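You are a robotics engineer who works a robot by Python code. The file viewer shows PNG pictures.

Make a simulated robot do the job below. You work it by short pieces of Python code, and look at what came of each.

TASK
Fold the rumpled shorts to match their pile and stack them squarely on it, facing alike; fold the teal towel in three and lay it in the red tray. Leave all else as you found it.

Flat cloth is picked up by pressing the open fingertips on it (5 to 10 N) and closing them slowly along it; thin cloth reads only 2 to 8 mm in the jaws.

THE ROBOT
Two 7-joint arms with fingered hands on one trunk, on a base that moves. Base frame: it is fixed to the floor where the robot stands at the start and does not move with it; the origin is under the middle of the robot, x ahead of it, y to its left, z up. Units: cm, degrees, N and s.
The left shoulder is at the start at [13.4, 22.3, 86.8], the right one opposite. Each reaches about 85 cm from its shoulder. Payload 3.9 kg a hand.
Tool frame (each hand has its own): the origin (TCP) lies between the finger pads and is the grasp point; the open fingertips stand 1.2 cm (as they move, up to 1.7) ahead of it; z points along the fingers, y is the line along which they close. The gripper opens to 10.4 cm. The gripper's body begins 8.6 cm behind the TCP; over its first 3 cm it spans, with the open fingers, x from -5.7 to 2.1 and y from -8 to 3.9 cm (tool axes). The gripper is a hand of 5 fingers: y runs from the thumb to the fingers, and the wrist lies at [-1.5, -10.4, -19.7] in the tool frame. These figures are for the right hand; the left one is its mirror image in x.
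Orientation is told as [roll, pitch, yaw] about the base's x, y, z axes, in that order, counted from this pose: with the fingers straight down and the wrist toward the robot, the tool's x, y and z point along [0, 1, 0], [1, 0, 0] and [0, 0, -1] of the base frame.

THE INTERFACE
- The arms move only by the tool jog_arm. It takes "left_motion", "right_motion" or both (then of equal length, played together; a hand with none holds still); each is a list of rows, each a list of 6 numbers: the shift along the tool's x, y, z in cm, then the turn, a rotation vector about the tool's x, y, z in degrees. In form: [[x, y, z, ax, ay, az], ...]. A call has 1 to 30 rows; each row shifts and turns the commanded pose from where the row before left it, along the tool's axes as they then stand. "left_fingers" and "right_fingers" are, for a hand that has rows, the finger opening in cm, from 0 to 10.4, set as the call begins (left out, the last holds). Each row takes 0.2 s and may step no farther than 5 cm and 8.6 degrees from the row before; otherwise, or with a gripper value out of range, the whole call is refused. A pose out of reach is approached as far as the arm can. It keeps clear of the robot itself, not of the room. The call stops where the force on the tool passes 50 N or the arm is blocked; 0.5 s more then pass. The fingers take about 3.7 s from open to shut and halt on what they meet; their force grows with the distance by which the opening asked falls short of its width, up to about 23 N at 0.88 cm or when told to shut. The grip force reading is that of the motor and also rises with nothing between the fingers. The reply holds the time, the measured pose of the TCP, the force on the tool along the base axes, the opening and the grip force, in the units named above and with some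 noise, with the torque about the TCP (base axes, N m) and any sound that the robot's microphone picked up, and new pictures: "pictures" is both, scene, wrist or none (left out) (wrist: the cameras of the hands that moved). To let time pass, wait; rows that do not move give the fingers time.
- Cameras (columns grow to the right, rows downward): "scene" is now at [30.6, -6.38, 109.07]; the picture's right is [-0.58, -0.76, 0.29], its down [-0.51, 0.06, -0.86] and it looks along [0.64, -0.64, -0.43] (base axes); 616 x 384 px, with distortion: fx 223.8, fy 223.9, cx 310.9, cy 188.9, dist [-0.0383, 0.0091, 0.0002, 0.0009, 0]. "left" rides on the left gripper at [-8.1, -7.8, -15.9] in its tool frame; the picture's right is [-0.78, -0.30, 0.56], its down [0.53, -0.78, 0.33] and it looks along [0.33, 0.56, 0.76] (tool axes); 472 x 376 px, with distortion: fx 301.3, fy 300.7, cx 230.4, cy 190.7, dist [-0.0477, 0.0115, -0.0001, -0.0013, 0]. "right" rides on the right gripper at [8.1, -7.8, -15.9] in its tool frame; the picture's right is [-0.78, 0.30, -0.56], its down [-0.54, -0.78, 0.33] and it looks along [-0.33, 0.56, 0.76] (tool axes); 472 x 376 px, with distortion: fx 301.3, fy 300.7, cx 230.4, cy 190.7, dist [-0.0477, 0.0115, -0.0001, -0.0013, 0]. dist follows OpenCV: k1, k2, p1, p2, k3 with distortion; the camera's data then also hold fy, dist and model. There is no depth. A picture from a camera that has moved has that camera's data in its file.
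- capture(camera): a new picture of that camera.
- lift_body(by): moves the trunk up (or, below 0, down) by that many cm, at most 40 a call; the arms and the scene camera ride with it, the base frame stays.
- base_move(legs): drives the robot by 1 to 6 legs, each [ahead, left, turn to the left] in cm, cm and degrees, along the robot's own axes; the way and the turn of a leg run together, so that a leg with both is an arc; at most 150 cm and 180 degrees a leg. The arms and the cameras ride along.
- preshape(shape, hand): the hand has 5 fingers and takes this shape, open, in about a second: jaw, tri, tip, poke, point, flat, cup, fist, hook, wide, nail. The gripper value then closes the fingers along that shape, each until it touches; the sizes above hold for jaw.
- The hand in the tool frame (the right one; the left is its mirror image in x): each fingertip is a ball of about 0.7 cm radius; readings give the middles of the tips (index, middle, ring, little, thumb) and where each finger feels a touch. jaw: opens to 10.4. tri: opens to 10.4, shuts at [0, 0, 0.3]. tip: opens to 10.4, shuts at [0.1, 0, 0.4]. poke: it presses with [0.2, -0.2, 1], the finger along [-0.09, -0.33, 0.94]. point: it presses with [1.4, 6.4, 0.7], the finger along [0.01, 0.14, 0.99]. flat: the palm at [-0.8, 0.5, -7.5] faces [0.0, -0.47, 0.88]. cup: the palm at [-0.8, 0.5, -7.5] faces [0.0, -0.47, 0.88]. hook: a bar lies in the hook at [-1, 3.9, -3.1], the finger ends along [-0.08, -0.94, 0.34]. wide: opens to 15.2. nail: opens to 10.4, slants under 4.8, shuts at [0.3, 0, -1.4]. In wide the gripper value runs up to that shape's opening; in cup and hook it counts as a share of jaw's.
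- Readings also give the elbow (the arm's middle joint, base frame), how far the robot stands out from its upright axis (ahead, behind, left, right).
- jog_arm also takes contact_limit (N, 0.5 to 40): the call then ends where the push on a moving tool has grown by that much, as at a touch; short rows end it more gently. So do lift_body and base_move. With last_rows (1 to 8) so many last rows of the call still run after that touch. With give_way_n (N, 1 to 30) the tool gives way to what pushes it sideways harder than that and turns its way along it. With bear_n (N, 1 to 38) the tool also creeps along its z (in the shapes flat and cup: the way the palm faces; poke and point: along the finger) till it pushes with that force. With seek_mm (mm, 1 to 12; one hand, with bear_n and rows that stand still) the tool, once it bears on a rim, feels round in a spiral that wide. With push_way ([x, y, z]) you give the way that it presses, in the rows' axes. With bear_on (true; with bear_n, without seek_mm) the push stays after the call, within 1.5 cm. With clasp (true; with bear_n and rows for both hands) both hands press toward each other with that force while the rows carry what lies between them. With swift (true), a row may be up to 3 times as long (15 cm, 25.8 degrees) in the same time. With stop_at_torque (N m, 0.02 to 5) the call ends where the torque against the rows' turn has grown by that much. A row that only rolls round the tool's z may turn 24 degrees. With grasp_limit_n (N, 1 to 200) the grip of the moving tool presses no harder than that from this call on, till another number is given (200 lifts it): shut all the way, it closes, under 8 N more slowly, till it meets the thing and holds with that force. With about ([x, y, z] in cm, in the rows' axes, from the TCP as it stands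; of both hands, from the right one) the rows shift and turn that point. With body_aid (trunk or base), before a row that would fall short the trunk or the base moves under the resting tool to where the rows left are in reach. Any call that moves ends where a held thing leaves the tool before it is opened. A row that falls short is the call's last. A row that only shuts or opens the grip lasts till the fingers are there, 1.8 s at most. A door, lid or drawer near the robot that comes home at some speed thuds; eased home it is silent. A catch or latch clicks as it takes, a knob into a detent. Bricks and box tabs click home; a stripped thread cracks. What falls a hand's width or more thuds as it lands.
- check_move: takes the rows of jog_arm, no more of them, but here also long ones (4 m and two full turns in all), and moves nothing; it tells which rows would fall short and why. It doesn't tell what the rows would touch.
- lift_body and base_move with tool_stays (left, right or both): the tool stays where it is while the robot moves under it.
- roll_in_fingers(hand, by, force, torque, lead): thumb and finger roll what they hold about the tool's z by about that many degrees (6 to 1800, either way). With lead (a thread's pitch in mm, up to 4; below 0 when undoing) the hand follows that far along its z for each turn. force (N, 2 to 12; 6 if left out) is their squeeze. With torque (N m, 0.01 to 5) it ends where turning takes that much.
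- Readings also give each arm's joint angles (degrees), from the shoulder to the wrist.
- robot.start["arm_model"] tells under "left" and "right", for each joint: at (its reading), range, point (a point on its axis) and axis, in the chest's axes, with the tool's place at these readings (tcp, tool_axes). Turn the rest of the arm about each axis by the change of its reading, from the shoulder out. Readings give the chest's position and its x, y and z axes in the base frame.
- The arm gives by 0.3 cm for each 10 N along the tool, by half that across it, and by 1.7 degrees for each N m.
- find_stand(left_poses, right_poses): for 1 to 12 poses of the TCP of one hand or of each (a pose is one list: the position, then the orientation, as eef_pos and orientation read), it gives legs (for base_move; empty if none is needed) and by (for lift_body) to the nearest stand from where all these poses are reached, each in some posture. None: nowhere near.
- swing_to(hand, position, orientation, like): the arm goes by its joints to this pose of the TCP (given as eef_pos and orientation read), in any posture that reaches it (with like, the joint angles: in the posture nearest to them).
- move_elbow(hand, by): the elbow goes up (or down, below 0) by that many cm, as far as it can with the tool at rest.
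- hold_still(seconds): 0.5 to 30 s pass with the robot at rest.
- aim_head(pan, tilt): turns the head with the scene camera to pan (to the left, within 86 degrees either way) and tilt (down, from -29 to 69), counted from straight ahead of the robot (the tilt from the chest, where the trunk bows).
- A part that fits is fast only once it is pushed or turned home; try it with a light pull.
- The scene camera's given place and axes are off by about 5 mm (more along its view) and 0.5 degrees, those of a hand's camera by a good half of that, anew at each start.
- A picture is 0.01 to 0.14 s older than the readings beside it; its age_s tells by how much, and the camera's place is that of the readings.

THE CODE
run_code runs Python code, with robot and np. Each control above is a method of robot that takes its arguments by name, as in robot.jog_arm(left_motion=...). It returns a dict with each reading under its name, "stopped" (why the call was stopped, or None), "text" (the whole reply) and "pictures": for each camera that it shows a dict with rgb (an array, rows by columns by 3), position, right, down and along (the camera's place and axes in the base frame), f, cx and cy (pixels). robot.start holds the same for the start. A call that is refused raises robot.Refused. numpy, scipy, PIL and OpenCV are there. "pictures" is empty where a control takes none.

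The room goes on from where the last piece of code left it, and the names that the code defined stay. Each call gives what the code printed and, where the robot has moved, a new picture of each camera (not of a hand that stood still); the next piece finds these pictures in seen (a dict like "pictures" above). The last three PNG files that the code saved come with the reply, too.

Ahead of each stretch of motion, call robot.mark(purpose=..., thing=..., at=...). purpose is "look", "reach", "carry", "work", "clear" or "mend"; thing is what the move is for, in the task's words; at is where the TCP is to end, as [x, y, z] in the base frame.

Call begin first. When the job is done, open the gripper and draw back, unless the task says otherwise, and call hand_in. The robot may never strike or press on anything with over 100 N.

Request:
begin()

```text
The code runs in /workdir/runs/start0.
clock: 0.0
left_eef_pos: [43.47, -4.88, 101.99]
left_orientation: [0.0, 0.1, 0.0]
left_ft_force: [0.0, 0.0, 0.0]
left_torque: [0.0, 0.0, 0.0]
left_gripper_width: 10.37
left_grip_force: 0.2
left_shape: jaw
left_fingertips: [[-0.61, 5.82, 0.28], [1.21, 5.96, 0.39], [2.83, 5.95, -0.04], [4.35, 5.73, -1.92], [-0.07, -5.87, 0.17]]
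left_joint angles: [162.1, 7.8, -70.9, 89.9, 99.2, -110.0, 85.3]
left_elbow: [35.8, 24.9, 110.7]
right_eef_pos: [35.32, -40.42, 96.48]
right_orientation: [0.1, 0.1, 0.0]
right_ft_force: [0.0, 0.0, 0.0]
right_torque: [0.0, 0.0, 0.0]
right_gripper_width: 10.37
right_grip_force: 0.0
right_shape: jaw
right_fingertips: [[0.63, 5.83, 0.28], [-1.15, 5.93, 0.36], [-2.76, 5.82, -0.02], [-4.28, 5.63, -1.96], [-0.06, -5.9, 0.18]]
right_joint angles: [76.0, 130.5, -8.7, 115.3, 128.8, -79.8, 13.9]
right_elbow: [-1.3, -47.4, 101.9]
trunk travel left (down, up): [-3.0, 36.2]
robot x, y, heading: [-0.2, -0.07, 0.1]
stands out: [51.0, 46.0, 31.0, 55.0]
chest position: [10.01, -0.17, 88.51]
chest axes: [[0.8957, 0.0008, -0.4446], [0.0, 1.0, 0.0019], [0.4446, -0.0017, 0.8957]]
head pan, tilt: [-40.2, 5.5]
at 0 s; pictures: scene, right, left
```

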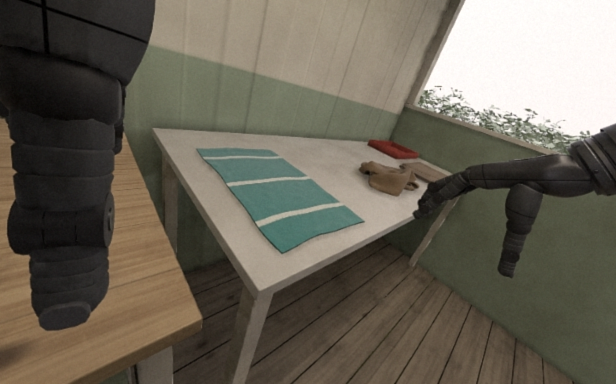

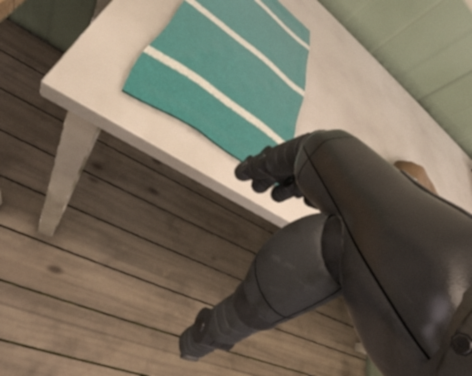

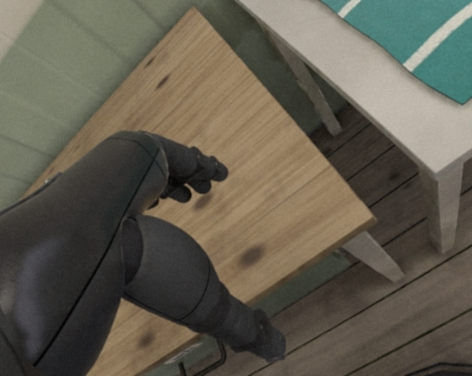

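```python
import json, os
s=robot.start
for k,v in s.items():
    if k=='pictures':
        for c,p in v.items():
            print(c,{kk:(vv if kk!='rgb' else vv.shape) for kk,vv in p.items()})
    else: print(k,v)
print([m for m in dir(robot) if not m.startswith('_')])
from PIL import Image
im=Image.fromarray(s['pictures']['scene']['rgb']); im.resize((616*3,384*3),Image.LANCZOS).save('a.png')
print(os.listdir('.'))
```

```text
stopped None
text clock: 0.0
left_eef_pos: [43.47, -4.88, 101.99]
left_orientation: [0.0, 0.1, 0.0]
left_ft_force: [0.0, 0.0, 0.0]
left_torque: [0.0, 0.0, 0.0]
left_gripper_width: 10.37
left_grip_force: 0.2
left_shape: jaw
left_fingertips: [[-0.61, 5.82, 0.28], [1.21, 5.96, 0.39], [2.83, 5.95, -0.04], [4.35, 5.73, -1.92], [-0.07, -5.87, 0.17]]
left_joint angles: [162.1, 7.8, -70.9, 89.9, 99.2, -110.0, 85.3]
left_elbow: [35.8, 24.9, 110.7]
right_eef_pos: [35.32, -40.42, 96.48]
right_orientation: [0.1, 0.1, 0.0]
right_ft_force: [0.0, 0.0, 0.0]
right_torque: [0.0, 0.0, 0.0]
right_gripper_width: 10.37
right_grip_force: 0.0
right_shape: jaw
right_fingertips: [[0.63, 5.83, 0.28], [-1.15, 5.93, 0.36], [-2.76, 5.82, -0.02], [-4.28, 5.63, -1.96], [-0.06, -5.9, 0.18]]
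right_joint angles: [76.0, 130.5, -8.7, 115.3, 128.8, -79.8, 13.9]
right_elbow: [-1.3, -47.4, 101.9]
trunk travel left (down, up): [-3.0, 36.2]
robot x, y, heading: [-0.2, -0.07, 0.1]
stands out: [51.0, 46.0, 31.0, 55.0]
chest position: [10.01, -0.17, 88.51]
chest axes: [[0.8957, 0.0008, -0.4446], [0.0, 1.0, 0.0019], [0.4446, -0.0017, 0.8957]]
head pan, tilt: [-40.2, 5.5]
clock 0.0
left_eef_pos [43.47, -4.88, 101.99]
left_orientation [0.0, 0.1, 0.0]
left_ft_force [0.0, 0.0, 0.0]
left_torque [0.0, 0.0, 0.0]
left_gripper_width 10.37
left_grip_force 0.2
left_shape jaw
left_fingertips [[-0.61, 5.82, 0.28], [1.21, 5.96, 0.39], [2.83, 5.95, -0.04], [4.35, 5.73, -1.92], [-0.07, -5.87, 0.17]]
left_joint angles [162.1, 7.8, -70.9, 89.9, 99.2, -110.0, 85.3]
left_elbow [35.8, 24.9, 110.7]
right_eef_pos [35.32, -40.42, 96.48]
right_orientation [0.1, 0.1, 0.0]
right_ft_force [0.0, 0.0, 0.0]
right_torque [0.0, 0.0, 0.0]
right_gripper_width 10.37
right_grip_force 0.0
right_shape jaw
right_fingertips [[0.63, 5.83, 0.28], [-1.15, 5.93, 0.36], [-2.76, 5.82, -0.02], [-4.28, 5.63, -1.96], [-0.06, -5.9, 0.18]]
right_joint angles [76.0, 130.5, -8.7, 115.3, 128.8, -79.8, 13.9]
right_elbow [-1.3, -47.4, 101.9]
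trunk travel left (down, up) [-3.0, 36.2]
robot x, y, heading [-0.2, -0.07, 0.1]
stands out [51.0, 46.0, 31.0, 55.0]
chest position [10.01, -0.17, 88.51]
chest axes [[0.8957, 0.0008, -0.4446], [0.0, 1.0, 0.0019], [0.4446, -0.0017, 0.8957]]
head pan, tilt [-40.2, 5.5]
scene {'position': array([ 30.6 ,  -6.38, 109.07]), 'right': array([-0.578 , -0.7645,  0.2854]), 'down': array([-0.5086,  0.064 , -0.8586]), 'along': array([ 0.6381, -0.6415, -0.4258]), 'f': 223.8, 'cx': 310.9, 'cy': 188.9, 'fy': 223.9, 'dist': array([-0.0383,  0.0091,  0.0002,  0.0009,  0.    ]), 'model': 'radial', 'age_s': 0.045, 'rgb': (384, 616, 3)}
right {'position': array([ 27.59, -32.27, 112.48]), 'right': array([ 0.2972, -0.7765,  0.5555]), 'down': array([-0.7767, -0.5351, -0.3324]), 'along': array([ 0.5554, -0.3327, -0.7622]), 'f': 301.3, 'cx': 230.4, 'cy': 190.7, 'fy': 300.7, 'dist': array([-0.0477,  0.0115, -0.0001, -0.0013,  0.    ]), 'model': 'radial', 'age_s': 0.027, 'rgb': (376, 472, 3)}
left {'position': array([ 35.74, -13.04, 117.81]), 'right': array([-0.2958, -0.7764, -0.5565]), 'down': array([-0.778 ,  0.5338, -0.3313]), 'along': array([ 0.5542,  0.335 , -0.7619]), 'f': 301.3, 'cx': 230.4, 'cy': 190.7, 'fy': 300.7, 'dist': array([-0.0477,  0.0115, -0.0001, -0.0013,  0.    ]), 'model': 'radial', 'age_s': 0.044, 'rgb': (376, 472, 3)}
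arm_model {'left': {'at': [162.08, 7.79, -70.94, 89.87, 99.23, -109.98, 85.27], 'range': [[-66.0, 170.0], [-23.0, 147.0], [-147.0, 147.0], [2.0, 144.0], [-164.0, 164.0], [-115.0, 115.0], [-172.0, 172.0]], 'point': [[3.82, 15.52, -0.02], [3.83, 22.47, -0.03], [6.81, 23.82, 9.23], [13.21, 25.08, 31.31], [11.19, 16.31, 35.38], [5.6, -2.93, 40.02], [10.52, -2.94, 37.55]], 'axis': [[-0.0008, -1.0, 0.0017], [-0.9521, 0.0013, 0.3058], [-0.3031, -0.137, -0.9431], [0.9132, -0.3247, -0.2463], [0.2718, 0.9355, -0.2257], [-0.4463, -0.0852, -0.8908], [-0.8942, 0.0025, 0.4477]], 'slides': [False, False, False, False, False, False, False], 'tcp': [23.73, -4.49, 27.0], 'tool_axes': [[0.0009, 1.0, -0.0037], [0.8957, 0.0008, 0.4446], [0.4446, -0.0037, -0.8957]]}, 'right': {'at': [75.97, 130.5, -8.72, 115.34, 128.81, -79.8, 13.87], 'range': [[-66.0, 170.0], [-23.0, 147.0], [-147.0, 147.0], [2.0, 144.0], [-164.0, 164.0], [-115.0, 115.0], [-172.0, 172.0]], 'point': [[3.8, -15.19, 0.03], [3.79, -22.14, 0.04], [-2.41, -29.61, 1.59], [-16.18, -47.22, 7.07], [-11.35, -46.38, 15.65], [0.7, -41.5, 31.58], [5.62, -41.51, 29.12]], 'axis': [[-0.0008, -1.0, 0.0017], [-0.2405, -0.0014, -0.9706], [-0.6311, -0.7596, 0.1575], [-0.6925, 0.6431, 0.3269], [0.586, 0.2372, 0.7748], [0.1061, -0.9704, 0.2168], [0.8944, -0.0021, -0.4473]], 'slides': [False, False, False, False, False, False, False], 'tcp': [18.83, -40.05, 18.56], 'tool_axes': [[0.0011, 1.0, -0.0024], [0.8955, 0.0001, 0.4451], [0.4451, -0.0027, -0.8955]]}}
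['Refused', 'start']
['now.json', '.link', '.new', 'a.png', '.mark', '.shown', 'printed.txt', 'pics']
at 0 s; pictures: a.png
```

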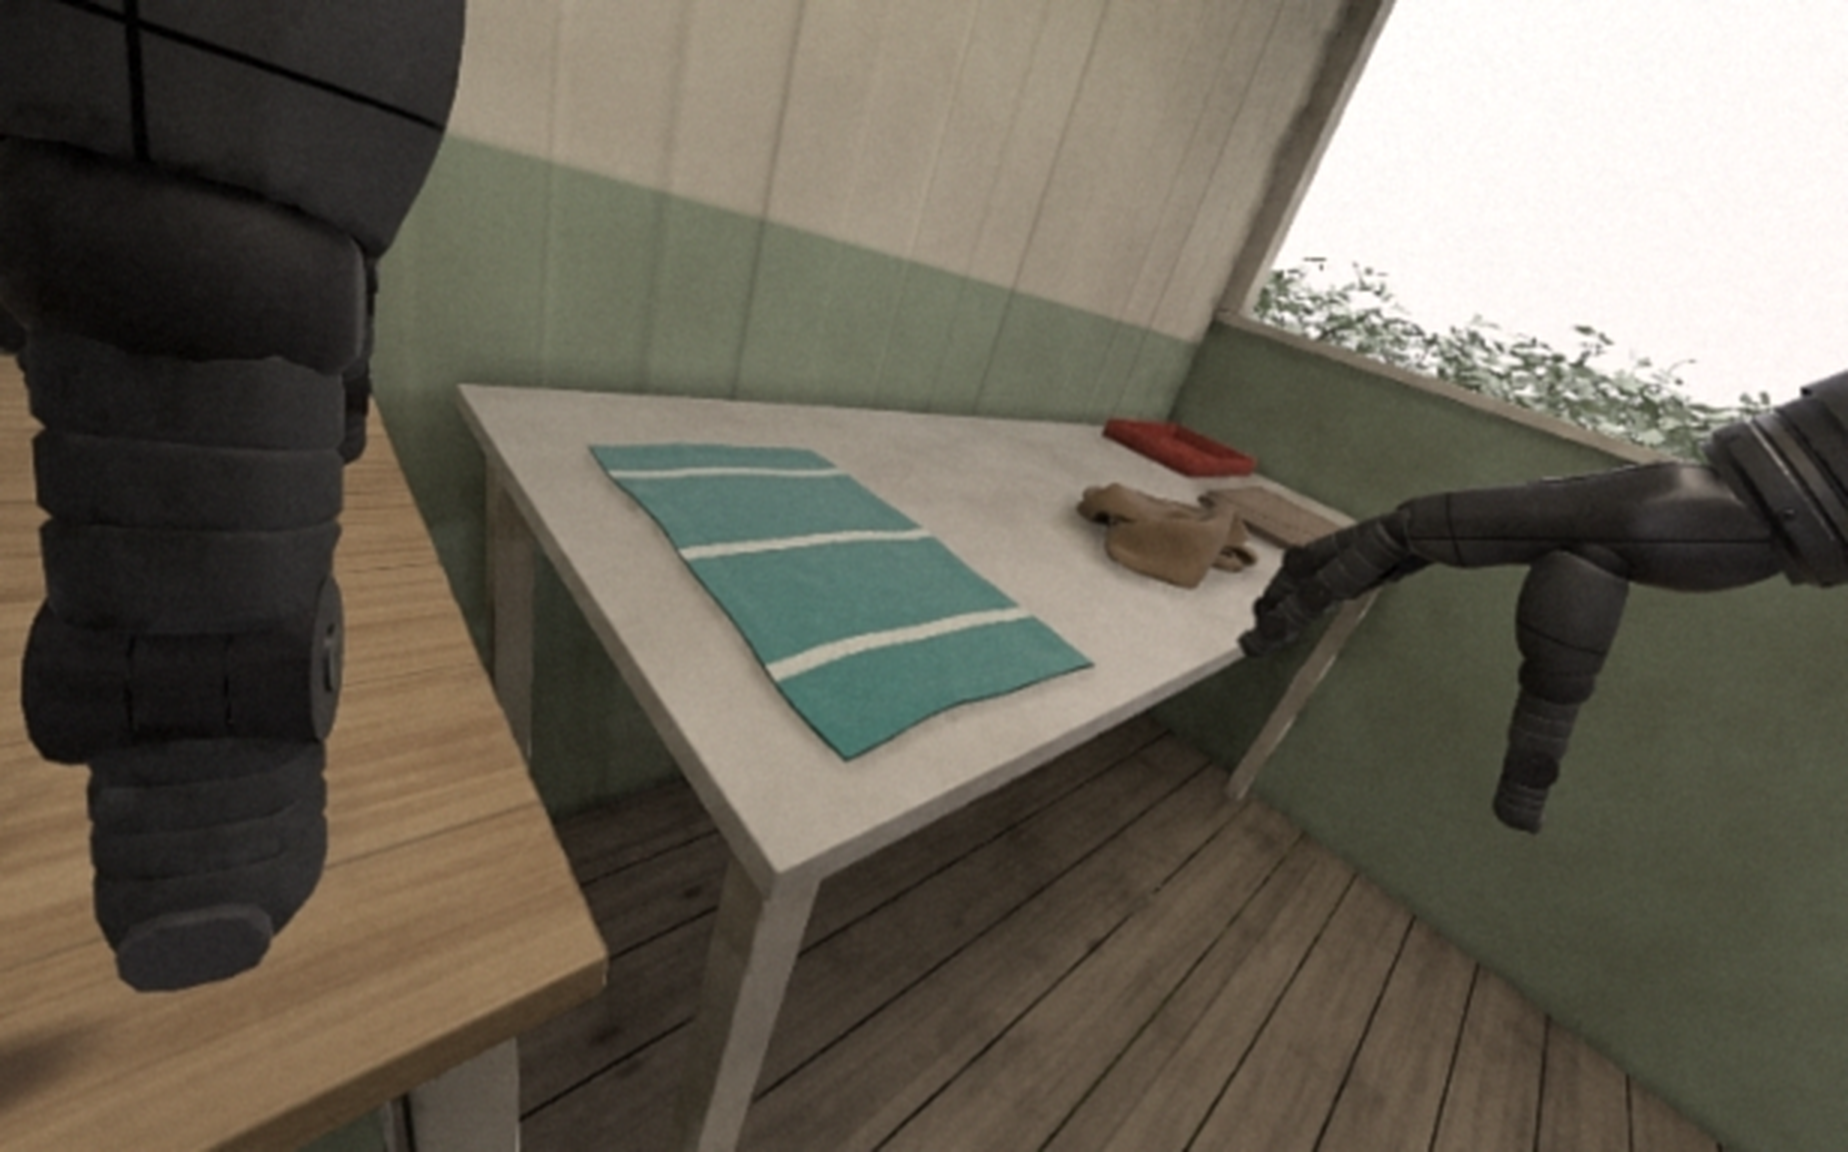

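```python
import cv2
from scipy.spatial.transform import Rotation as Rot
np.set_printoptions(precision=2,suppress=True,linewidth=150)
def Kof(p): return np.array([[p['f'],0,p['cx']],[0,p.get('fy',p['f']),p['cy']],[0,0,1.]])
def Rof(p): return np.array([p['right'],p['down'],p['along']],float)
def ray(p,uv):
    uv=np.array(uv,float).reshape(-1,1,2)
    n=cv2.undistortPointsIter(uv,Kof(p),np.array(p['dist'],float),None,None,(3,50,1e-9)).reshape(-1,2)
    d=np.c_[n,np.ones(len(n))]@Rof(p)
    return d/np.linalg.norm(d,axis=1)[:,None]
def onz(p,uv,z):
    d=ray(p,uv); o=np.array(p['position'],float)
    r=o+d*((z-o[2])/d[:,2])[:,None]
    return r
def proj(p,X):
    X=np.array(X,float).reshape(-1,3)
    c=(X-np.array(p['position']))@Rof(p).T
    uv,_=cv2.projectPoints(c,np.zeros(3),np.zeros(3),Kof(p),np.array(p['dist'],float))
    return uv.reshape(-1,2)
def tri(*obs):
    A=np.zeros((3,3));b=np.zeros(3)
    for p,uv in obs:
        d=ray(p,uv)[0];M=np.eye(3)-np.outer(d,d);A+=M;b+=M@np.array(p['position'])
    X=np.linalg.solve(A,b)
    return X,[float(np.linalg.norm(proj(p,X)[0]-uv).round(1)) for p,uv in obs]
def crop(p,box,s,name,grid=True):
    from PIL import ImageDraw
    x0,y0,x1,y1=box
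    im=Image.fromarray(p['rgb']).crop(box).resize(((x1-x0)*s,(y1-y0)*s),Image.BICUBIC)
    if grid:
        d=ImageDraw.Draw(im); st=20 if s<7 else 10
        for x in range(-(-x0//st)*st,x1,st):
            d.line([((x-x0+.5)*s,0),((x-x0+.5)*s,8)],fill=(255,255,0)); d.text(((x-x0+.5)*s+2,8),str(x),fill=(255,255,0))
        for y in range(-(-y0//st)*st,y1,st):
            d.line([(0,(y-y0+.5)*s),(8,(y-y0+.5)*s)],fill=(255,255,0)); d.text((10,(y-y0+.5)*s-5),str(y),fill=(255,255,0))
    im.save(name)
def ortho(p,z,xr,yr,s=10,name=None,grid=10,gain=1.0):
    # top view: up = +x, left = +y
    xs=np.arange(xr[1],xr[0],-1/s); ys=np.arange(yr[1],yr[0],-1/s)
    Y,X=np.meshgrid(ys,xs); P=np.stack([X,Y,np.full_like(X,z)],-1).reshape(-1,3)
    c=(P-np.array(p['position']))@Rof(p).T
    zz=np.maximum(c[:,2],1e-3); x=c[:,0]/zz;y=c[:,1]/zz;r2=x*x+y*y
    k1,k2,p1,p2,k3=p['dist']; f=1+k1*r2+k2*r2*r2
    xd=x*f+2*p1*x*y+p2*(r2+2*x*x); yd=y*f+p1*(r2+2*y*y)+2*p2*x*y
    u=(p['f']*xd+p['cx']); v=(p.get('fy',p['f'])*yd+p['cy']); u[(c[:,2]<1)|(r2>5)]=-10
    im=cv2.remap(p['rgb'],u.reshape(X.shape).astype('f4'),v.reshape(X.shape).astype('f4'),cv2.INTER_CUBIC)
    im=np.clip(im*gain,0,255).astype('u1')
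    if name:
        o=im.copy()
        if grid:
            ov=o.copy()
            for gx in range(int(np.ceil(xr[0]/grid))*grid,int(xr[1])+1,grid):
                r=int(round((xr[1]-gx)*s)); cv2.line(ov,(0,r),(o.shape[1],r),(0,80,255),1)
            for gy in range(int(np.ceil(yr[0]/grid))*grid,int(yr[1])+1,grid):
                cc=int(round((yr[1]-gy)*s)); cv2.line(ov,(cc,0),(cc,o.shape[0]),(0,80,255),1)
            o=cv2.addWeighted(o,.7,ov,.3,0)
            for gx in range(int(np.ceil(xr[0]/grid))*grid,int(xr[1])+1,grid):
                r=int(round((xr[1]-gx)*s)); cv2.putText(o,str(gx),(2,r-2),0,.45,(255,255,0),1)
            for gy in range(int(np.ceil(yr[0]/grid))*grid,int(yr[1])+1,grid):
                cc=int(round((yr[1]-gy)*s)); cv2.putText(o,str(gy),(cc+2,12),0,.45,(255,255,0),1)
        Image.fromarray(o).save(name)
    return im
P0=robot.start['pictures']
print(tri((P0['scene'],(259.5,290.5)),(P0['right'],(42,81)),(P0['left'],(436,172))))
print(tri((P0['scene'],(282,253)),(P0['right'],(122,91)),(P0['left'],(463,104))))
crop(P0['scene'],(340,120,480,230),10,'a.png')
```

```text
(array([ 48.62, -20.75,  80.32]), [3.3, 2.3, 3.6])
(array([ 53.87, -27.64,  80.63]), [2.4, 1.7, 3.3])
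at 0 s; pictures: a.png
```

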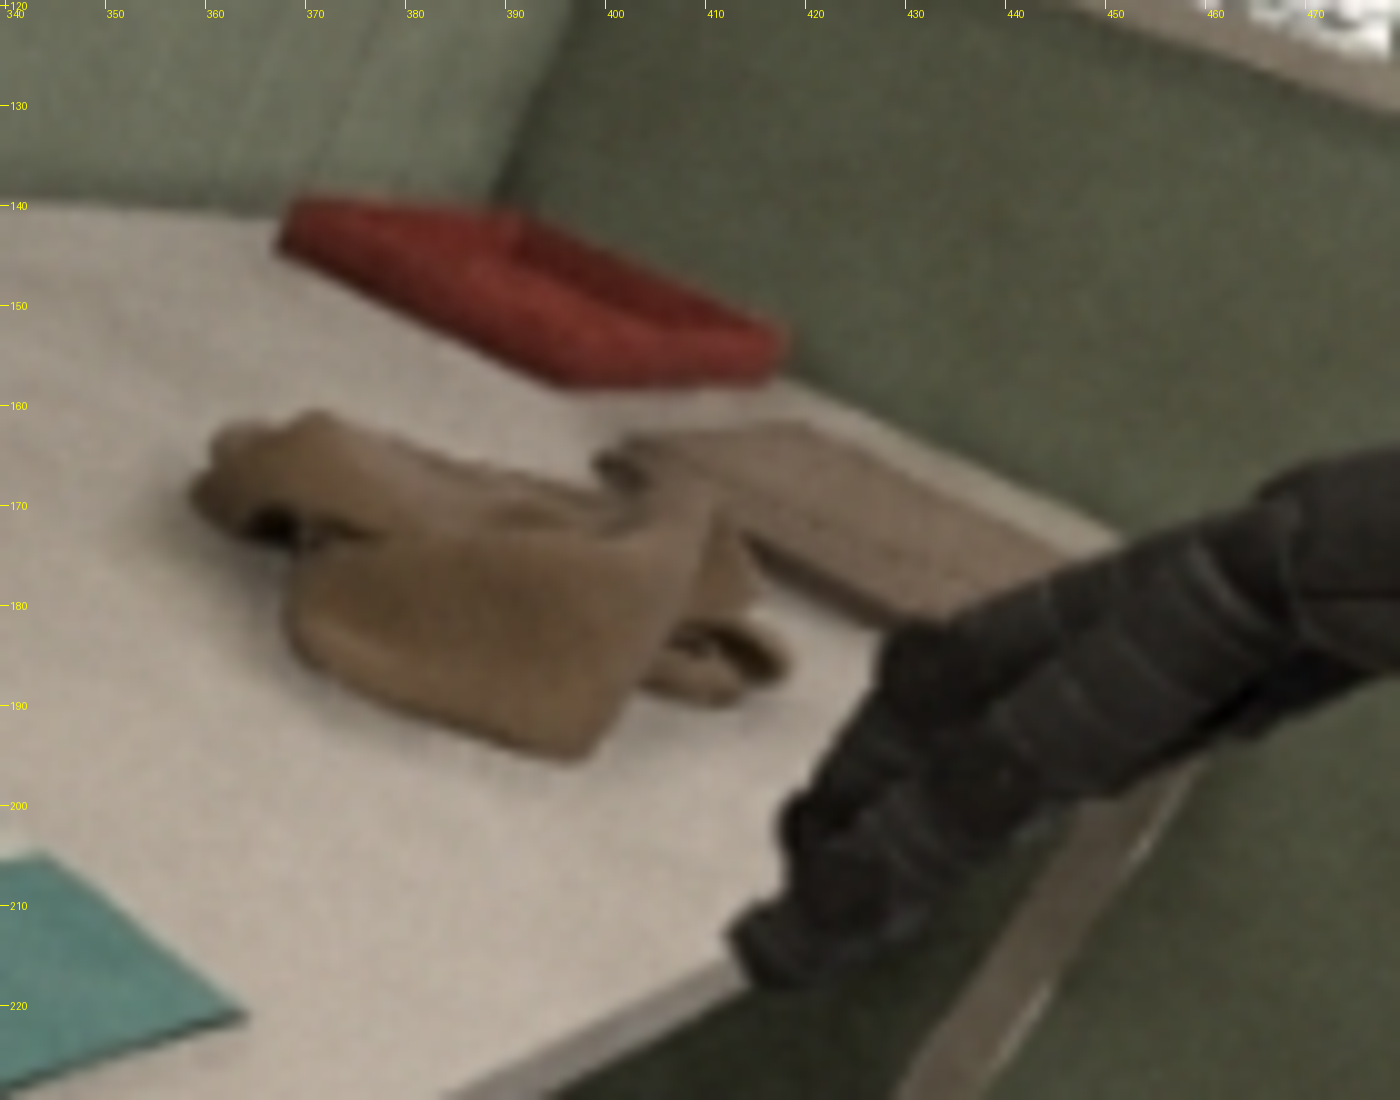

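```python
ortho(P0['scene'],80.3,(30,135),(-190,0),s=8,name='a.png')
print(onz(P0['scene'],[(259.5,290.5),(153,128),(282,253),(364,221),(271,150),(196,149),(450,174)],80.3))
print(onz(P0['scene'],[(411,265),(410,190)],0))
```

```text
[[  48.12  -20.5    80.3 ]
 [ 118.18  -14.28   80.3 ]
 [  53.59  -27.62   80.3 ]
 [  56.16  -55.04   80.3 ]
 [ 103.58  -51.74   80.3 ]
 [ 101.3   -23.92   80.3 ]
 [  77.78 -178.57   80.3 ]]
[[  67.9  -184.22    0.  ]
 [ 166.77 -359.94    0.  ]]
at 0 s; pictures: a.png
```

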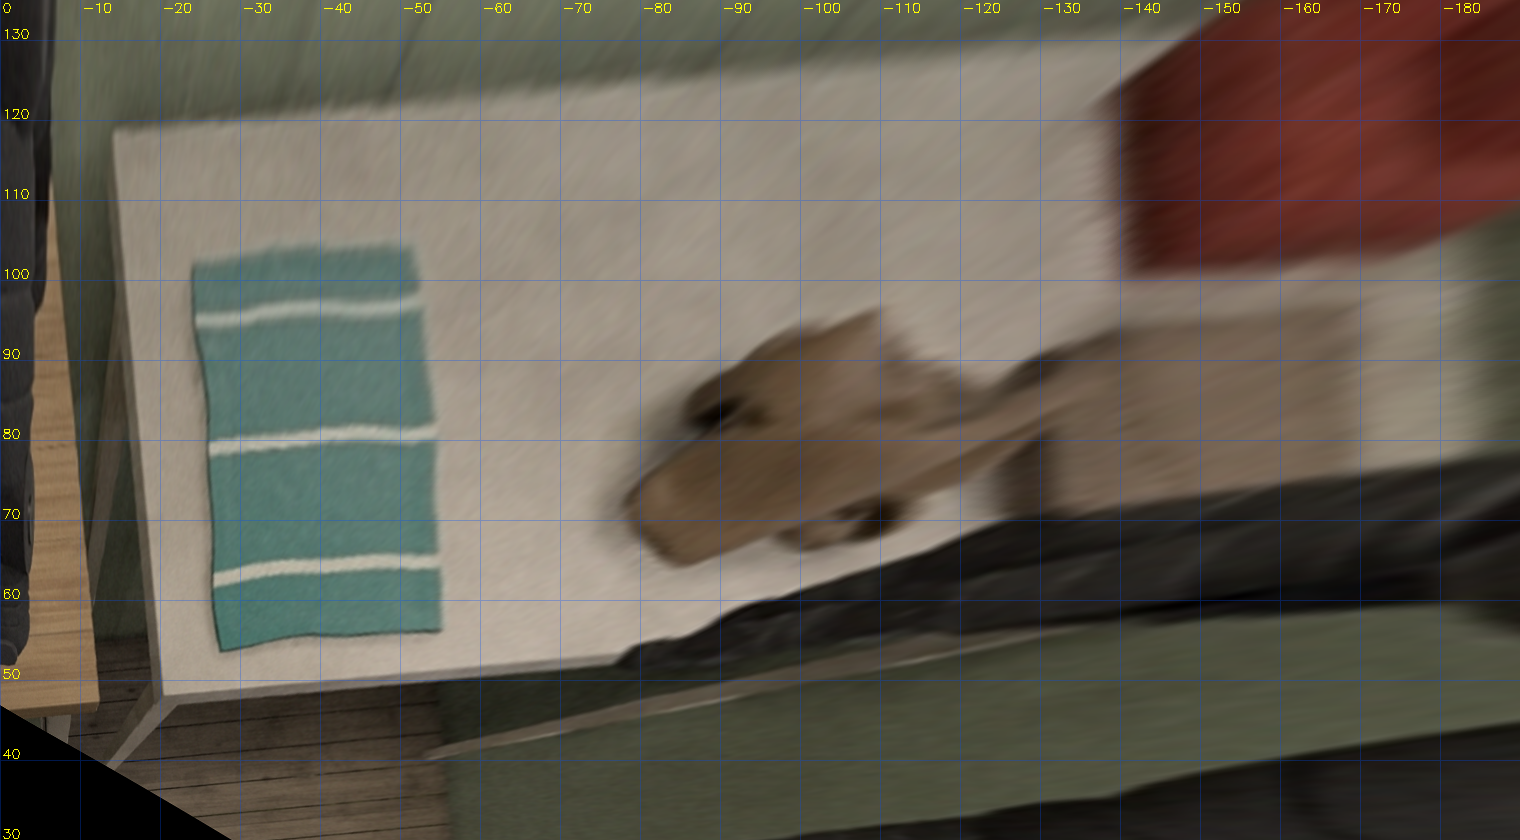

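```python
def show(r,keys=None):
    for k,v in r.items():
        if k in('text','pictures'): continue
        if keys and not any(q in k for q in keys): continue
        print(k,v)
robot.mark(purpose="look",thing="shorts and their pile",at=[35.3,-40.4,126])
r=robot.lift_body(by=30)
show(r)
r=robot.aim_head(pan=-62,tilt=32)
P1=r['pictures']['scene']
print({k:v for k,v in P1.items() if k!='rgb'})
```

```text
stopped None
clock 4.1
left_eef_pos [43.43, -4.9, 131.85]
left_orientation [0.1, 0.1, 0.1]
left_ft_force [0.0, -0.1, 0.0]
left_torque [0.0, 0.01, 0.0]
left_gripper_width 10.37
left_grip_force 0.1
left_shape jaw
left_fingertips [[-0.61, 5.82, 0.28], [1.21, 5.96, 0.39], [2.83, 5.95, -0.04], [4.35, 5.73, -1.92], [-0.07, -5.87, 0.17]]
left_joint angles [115.1, 3.8, -62.7, 81.2, 72.1, -113.4, 70.7]
left_elbow [31.0, 22.7, 135.9]
right_eef_pos [35.27, -40.48, 126.35]
right_orientation [-0.2, 0.0, 0.1]
right_ft_force [0.1, 0.0, 0.0]
right_torque [0.0, 0.02, 0.01]
right_gripper_width 10.37
right_grip_force 0.0
right_shape jaw
right_fingertips [[0.63, 5.83, 0.28], [-1.15, 5.93, 0.36], [-2.76, 5.82, -0.02], [-4.28, 5.63, -1.96], [-0.06, -5.9, 0.18]]
right_joint angles [21.0, 114.2, 10.9, 110.9, 109.4, -75.5, 24.1]
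right_elbow [-1.5, -52.0, 135.2]
trunk travel left (down, up) [-33.0, 6.2]
robot x, y, heading [-0.2, -0.07, 0.1]
stands out [51.0, 35.0, 30.0, 60.0]
chest position [-2.51, -0.27, 121.59]
chest axes [[0.9999, 0.0, -0.0154], [0.0, 1.0, 0.0022], [0.0154, -0.0022, 0.9999]]
head pan, tilt [-40.2, 5.5]
{'position': array([  4.18,  -8.49, 144.62]), 'right': array([-0.88, -0.47,  0.01]), 'down': array([-0.26,  0.47, -0.84]), 'along': array([ 0.39, -0.75, -0.54]), 'f': 223.8, 'cx': 310.9, 'cy': 188.9, 'fy': 223.9, 'dist': array([-0.04,  0.01,  0.  ,  0.  ,  0.  ]), 'model': 'radial', 'age_s': 0.024}
at 5 s; pictures: scene, right, left
```

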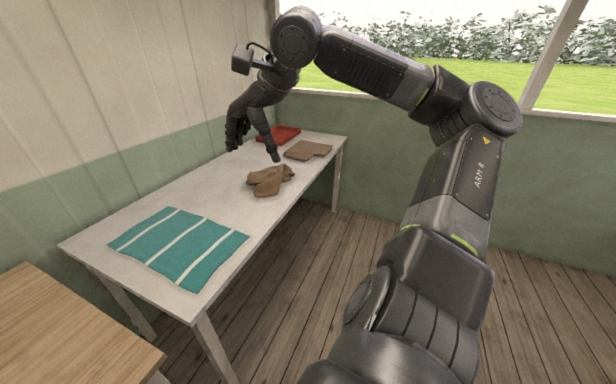

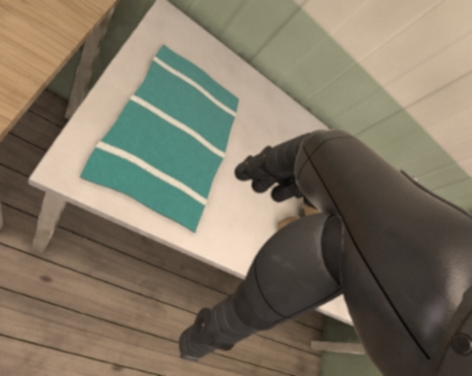

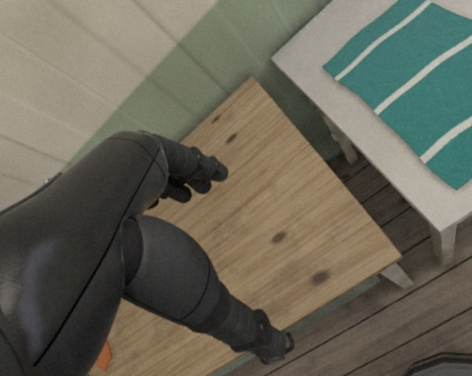

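```python
print(tri((P0['scene'],(259.5,290.5)),(P1,(191,322))))
print(tri((P0['scene'],(153,128)),(P1,(57,245))))
print(tri((P0['scene'],(364,221)),(P1,(249,236))))
print(tri((P0['scene'],(282,253)),(P1,(196,294))))
ortho(P1,80.3,(30,135),(-190,0),s=8,name='a.png')
crop(P1,(230,110,360,210),10,'b.png')
print(onz(P1,[(335,212),(400,227),(600,270)],0))
```

```text
(array([ 49.04, -21.29,  78.61]), [0.6, 0.3])
(array([117.98, -14.26,  80.37]), [0.0, 0.1])
(array([ 55.97, -54.62,  80.57]), [0.1, 0.1])
(array([ 53.1 , -27.14,  80.97]), [0.2, 0.1])
[[  66.8  -182.77    0.  ]
 [   2.78 -191.62    0.  ]
 [-149.48 -216.31    0.  ]]
at 5 s; pictures: a.png, b.png
```

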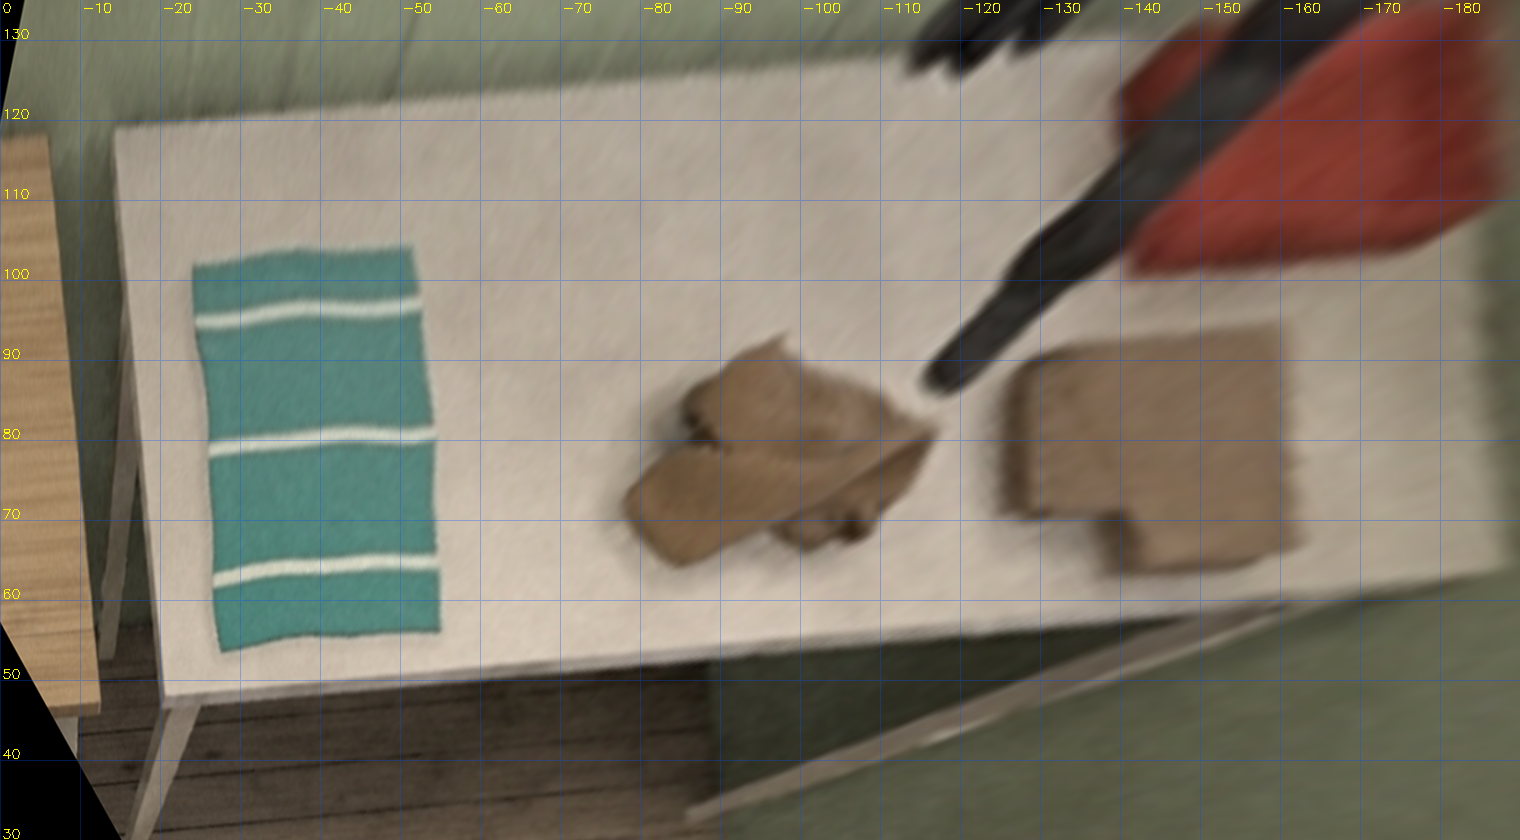

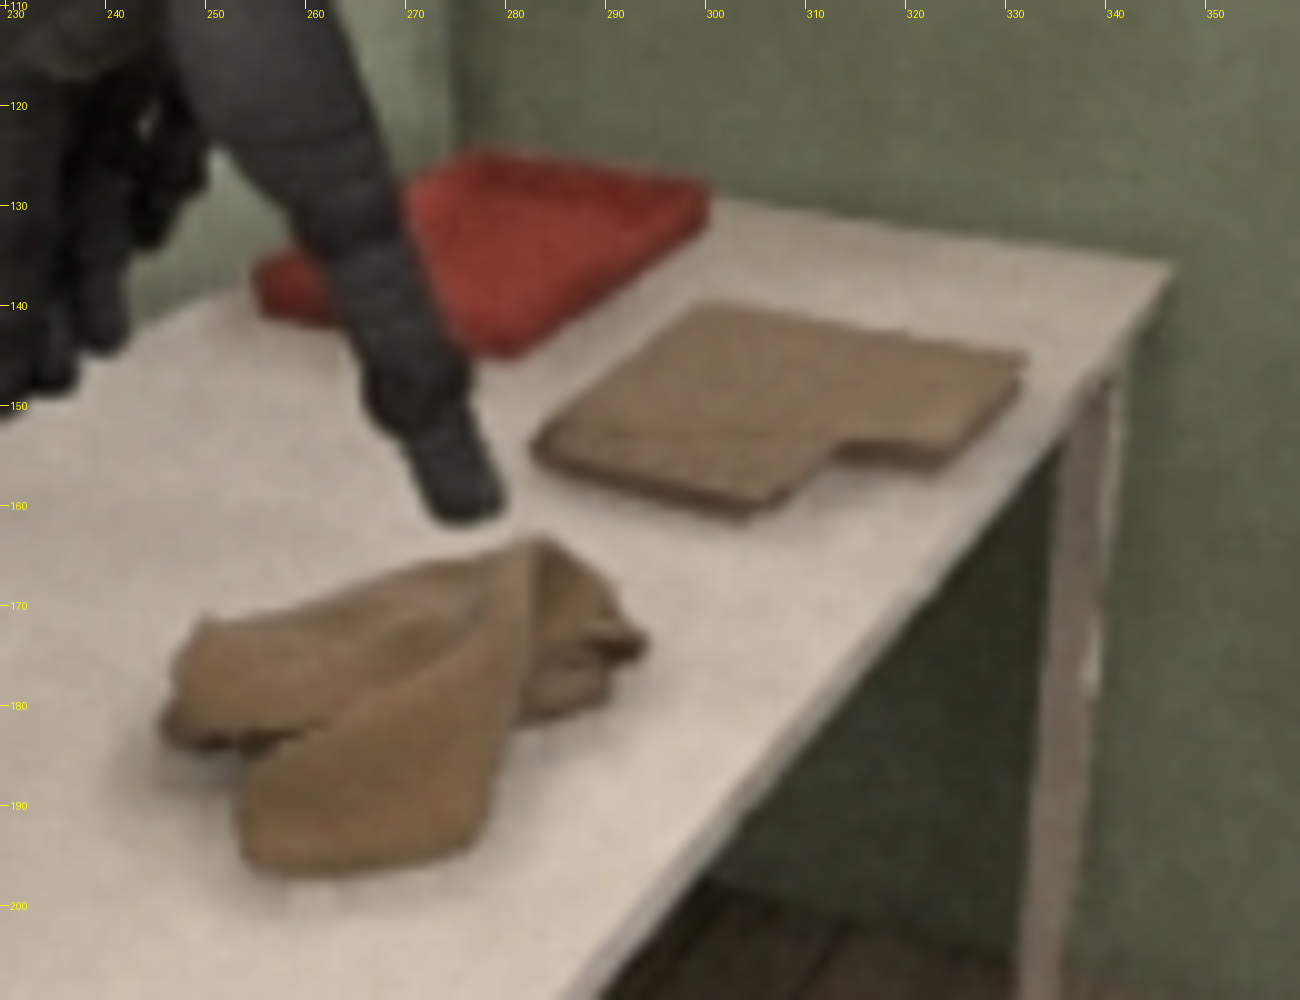

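```python
pl=seen['left']
for z in (15,25,35,45):
    print(z,onz(pl,[(410,365),(440,354),(470,356)],z).round(0).tolist())
print(onz(pl,[(447,283)],0))
crop(pl,(330,240,472,376),6,'a.png')
```

```text
15 [[26.0, 5.0, 15.0], [26.0, -6.0, 15.0], [23.0, -13.0, 15.0]]
25 [[27.0, 4.0, 25.0], [27.0, -6.0, 25.0], [24.0, -13.0, 25.0]]
35 [[28.0, 2.0, 35.0], [28.0, -7.0, 35.0], [25.0, -13.0, 35.0]]
45 [[28.0, 1.0, 45.0], [28.0, -7.0, 45.0], [26.0, -13.0, 45.0]]
[[ 46.14 -21.14   0.  ]]
at 5 s; pictures: a.png
```

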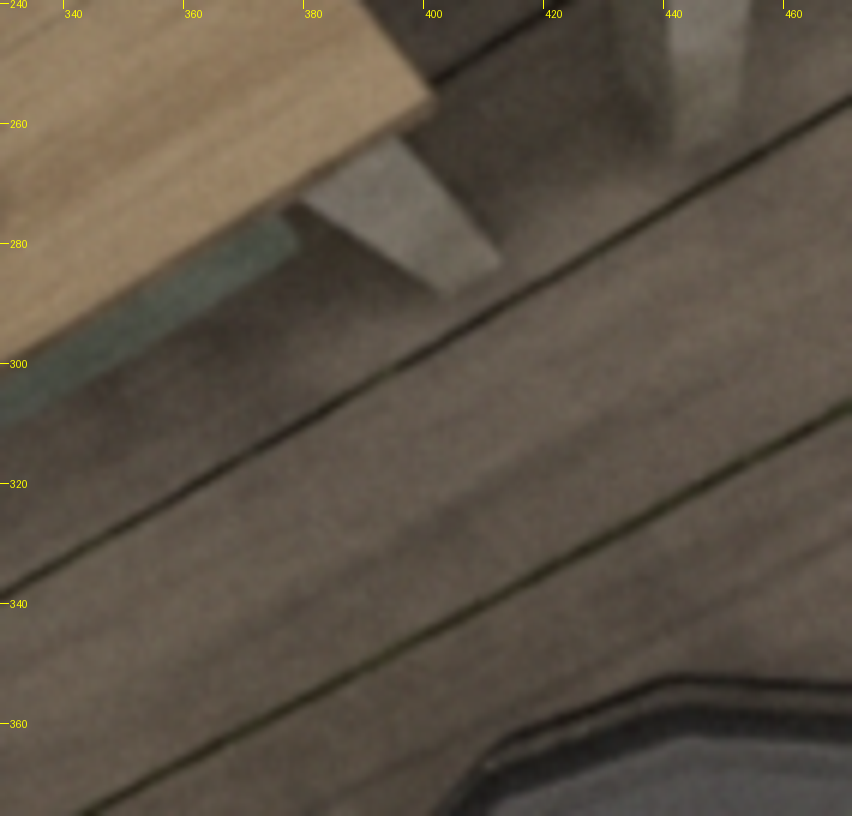

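```python
robot.mark(purpose="reach",thing="rumpled shorts",at=[66.7,-134,126.4])
a=np.radians(2.6); dx,dy=28,-97
r=robot.base_move(legs=[[dx*np.cos(a)+dy*np.sin(a),-dx*np.sin(a)+dy*np.cos(a),5.1]])
show(r,['stopped','robot','eef','orient','chest','stands'])
r=robot.aim_head(pan=-8,tilt=50)
P2=r['pictures']['scene']
ortho(P2,80.3,(45,135),(-190,-40),s=10,name='a.png')
```

```text
stopped None
left_eef_pos [71.77, -98.42, 132.04]
left_orientation [0.0, 0.1, 5.4]
right_eef_pos [66.96, -134.63, 126.59]
right_orientation [-0.1, -0.1, 5.5]
robot x, y, heading [28.1, -97.59, 5.6]
stands out [51.0, 35.0, 30.0, 60.0]
chest position [25.6, -98.22, 121.57]
chest axes [[0.9955, 0.0938, -0.0151], [-0.0938, 0.9956, 0.0011], [0.0151, 0.0003, 0.9999]]
at 13 s; pictures: scene, right, left, a.png
```

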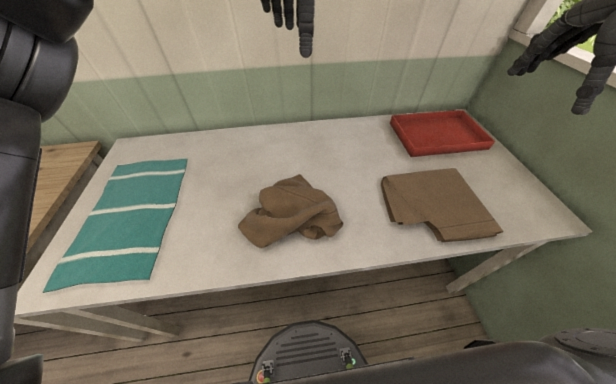

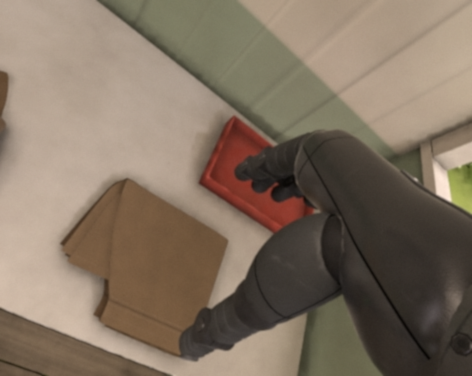

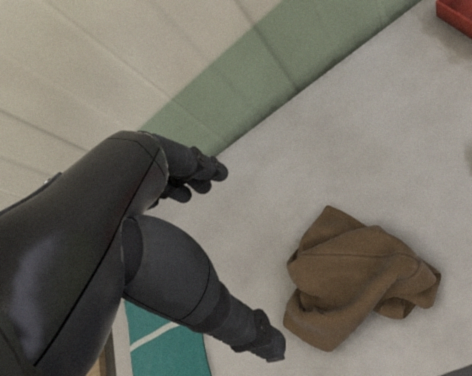

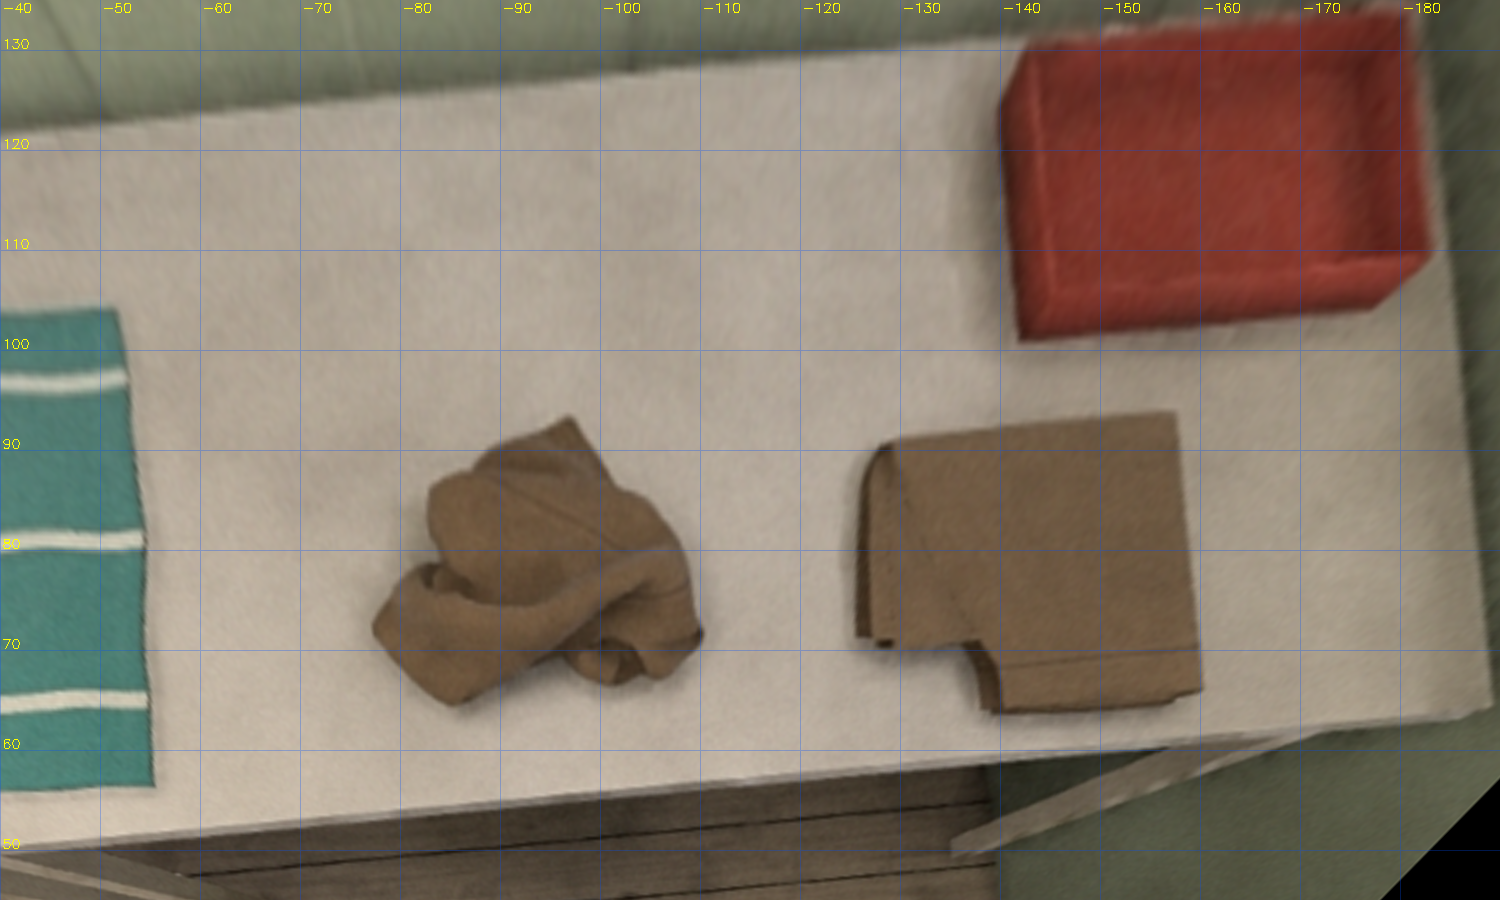

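```python
def cap(cam,n=6):
    ims=[]
    for i in range(n):
        r=robot.capture(camera=cam); p=r['pictures'][cam]; ims.append(p['rgb'].astype('f4'))
    q=dict(p); q['rgbf']=np.mean(ims,0); q['rgb']=np.clip(q['rgbf'],0,255).astype('u1'); return q
def enh(p,box,s,name,lo=30,hi=150,sharp=1.0):
    q=dict(p); f=p.get('rgbf',p['rgb'].astype('f4'))
    f=f+sharp*(f-cv2.GaussianBlur(f,(0,0),1.5))
    q['rgb']=np.clip((f-lo)/(hi-lo)*255,0,255).astype('u1')
    if name: crop(q,box,s,name)
    return q
PR=cap('right');PL=cap('left');PS=cap('scene')
enh(PR,(45,165,245,370),6,'a.png',20,160)
enh(PL,(270,195,455,360),7,'b.png',20,130)
enh(PS,(225,155,515,260),6,'c.png',20,160)
```

```text
at 13 s; pictures: a.png, b.png, c.png
```

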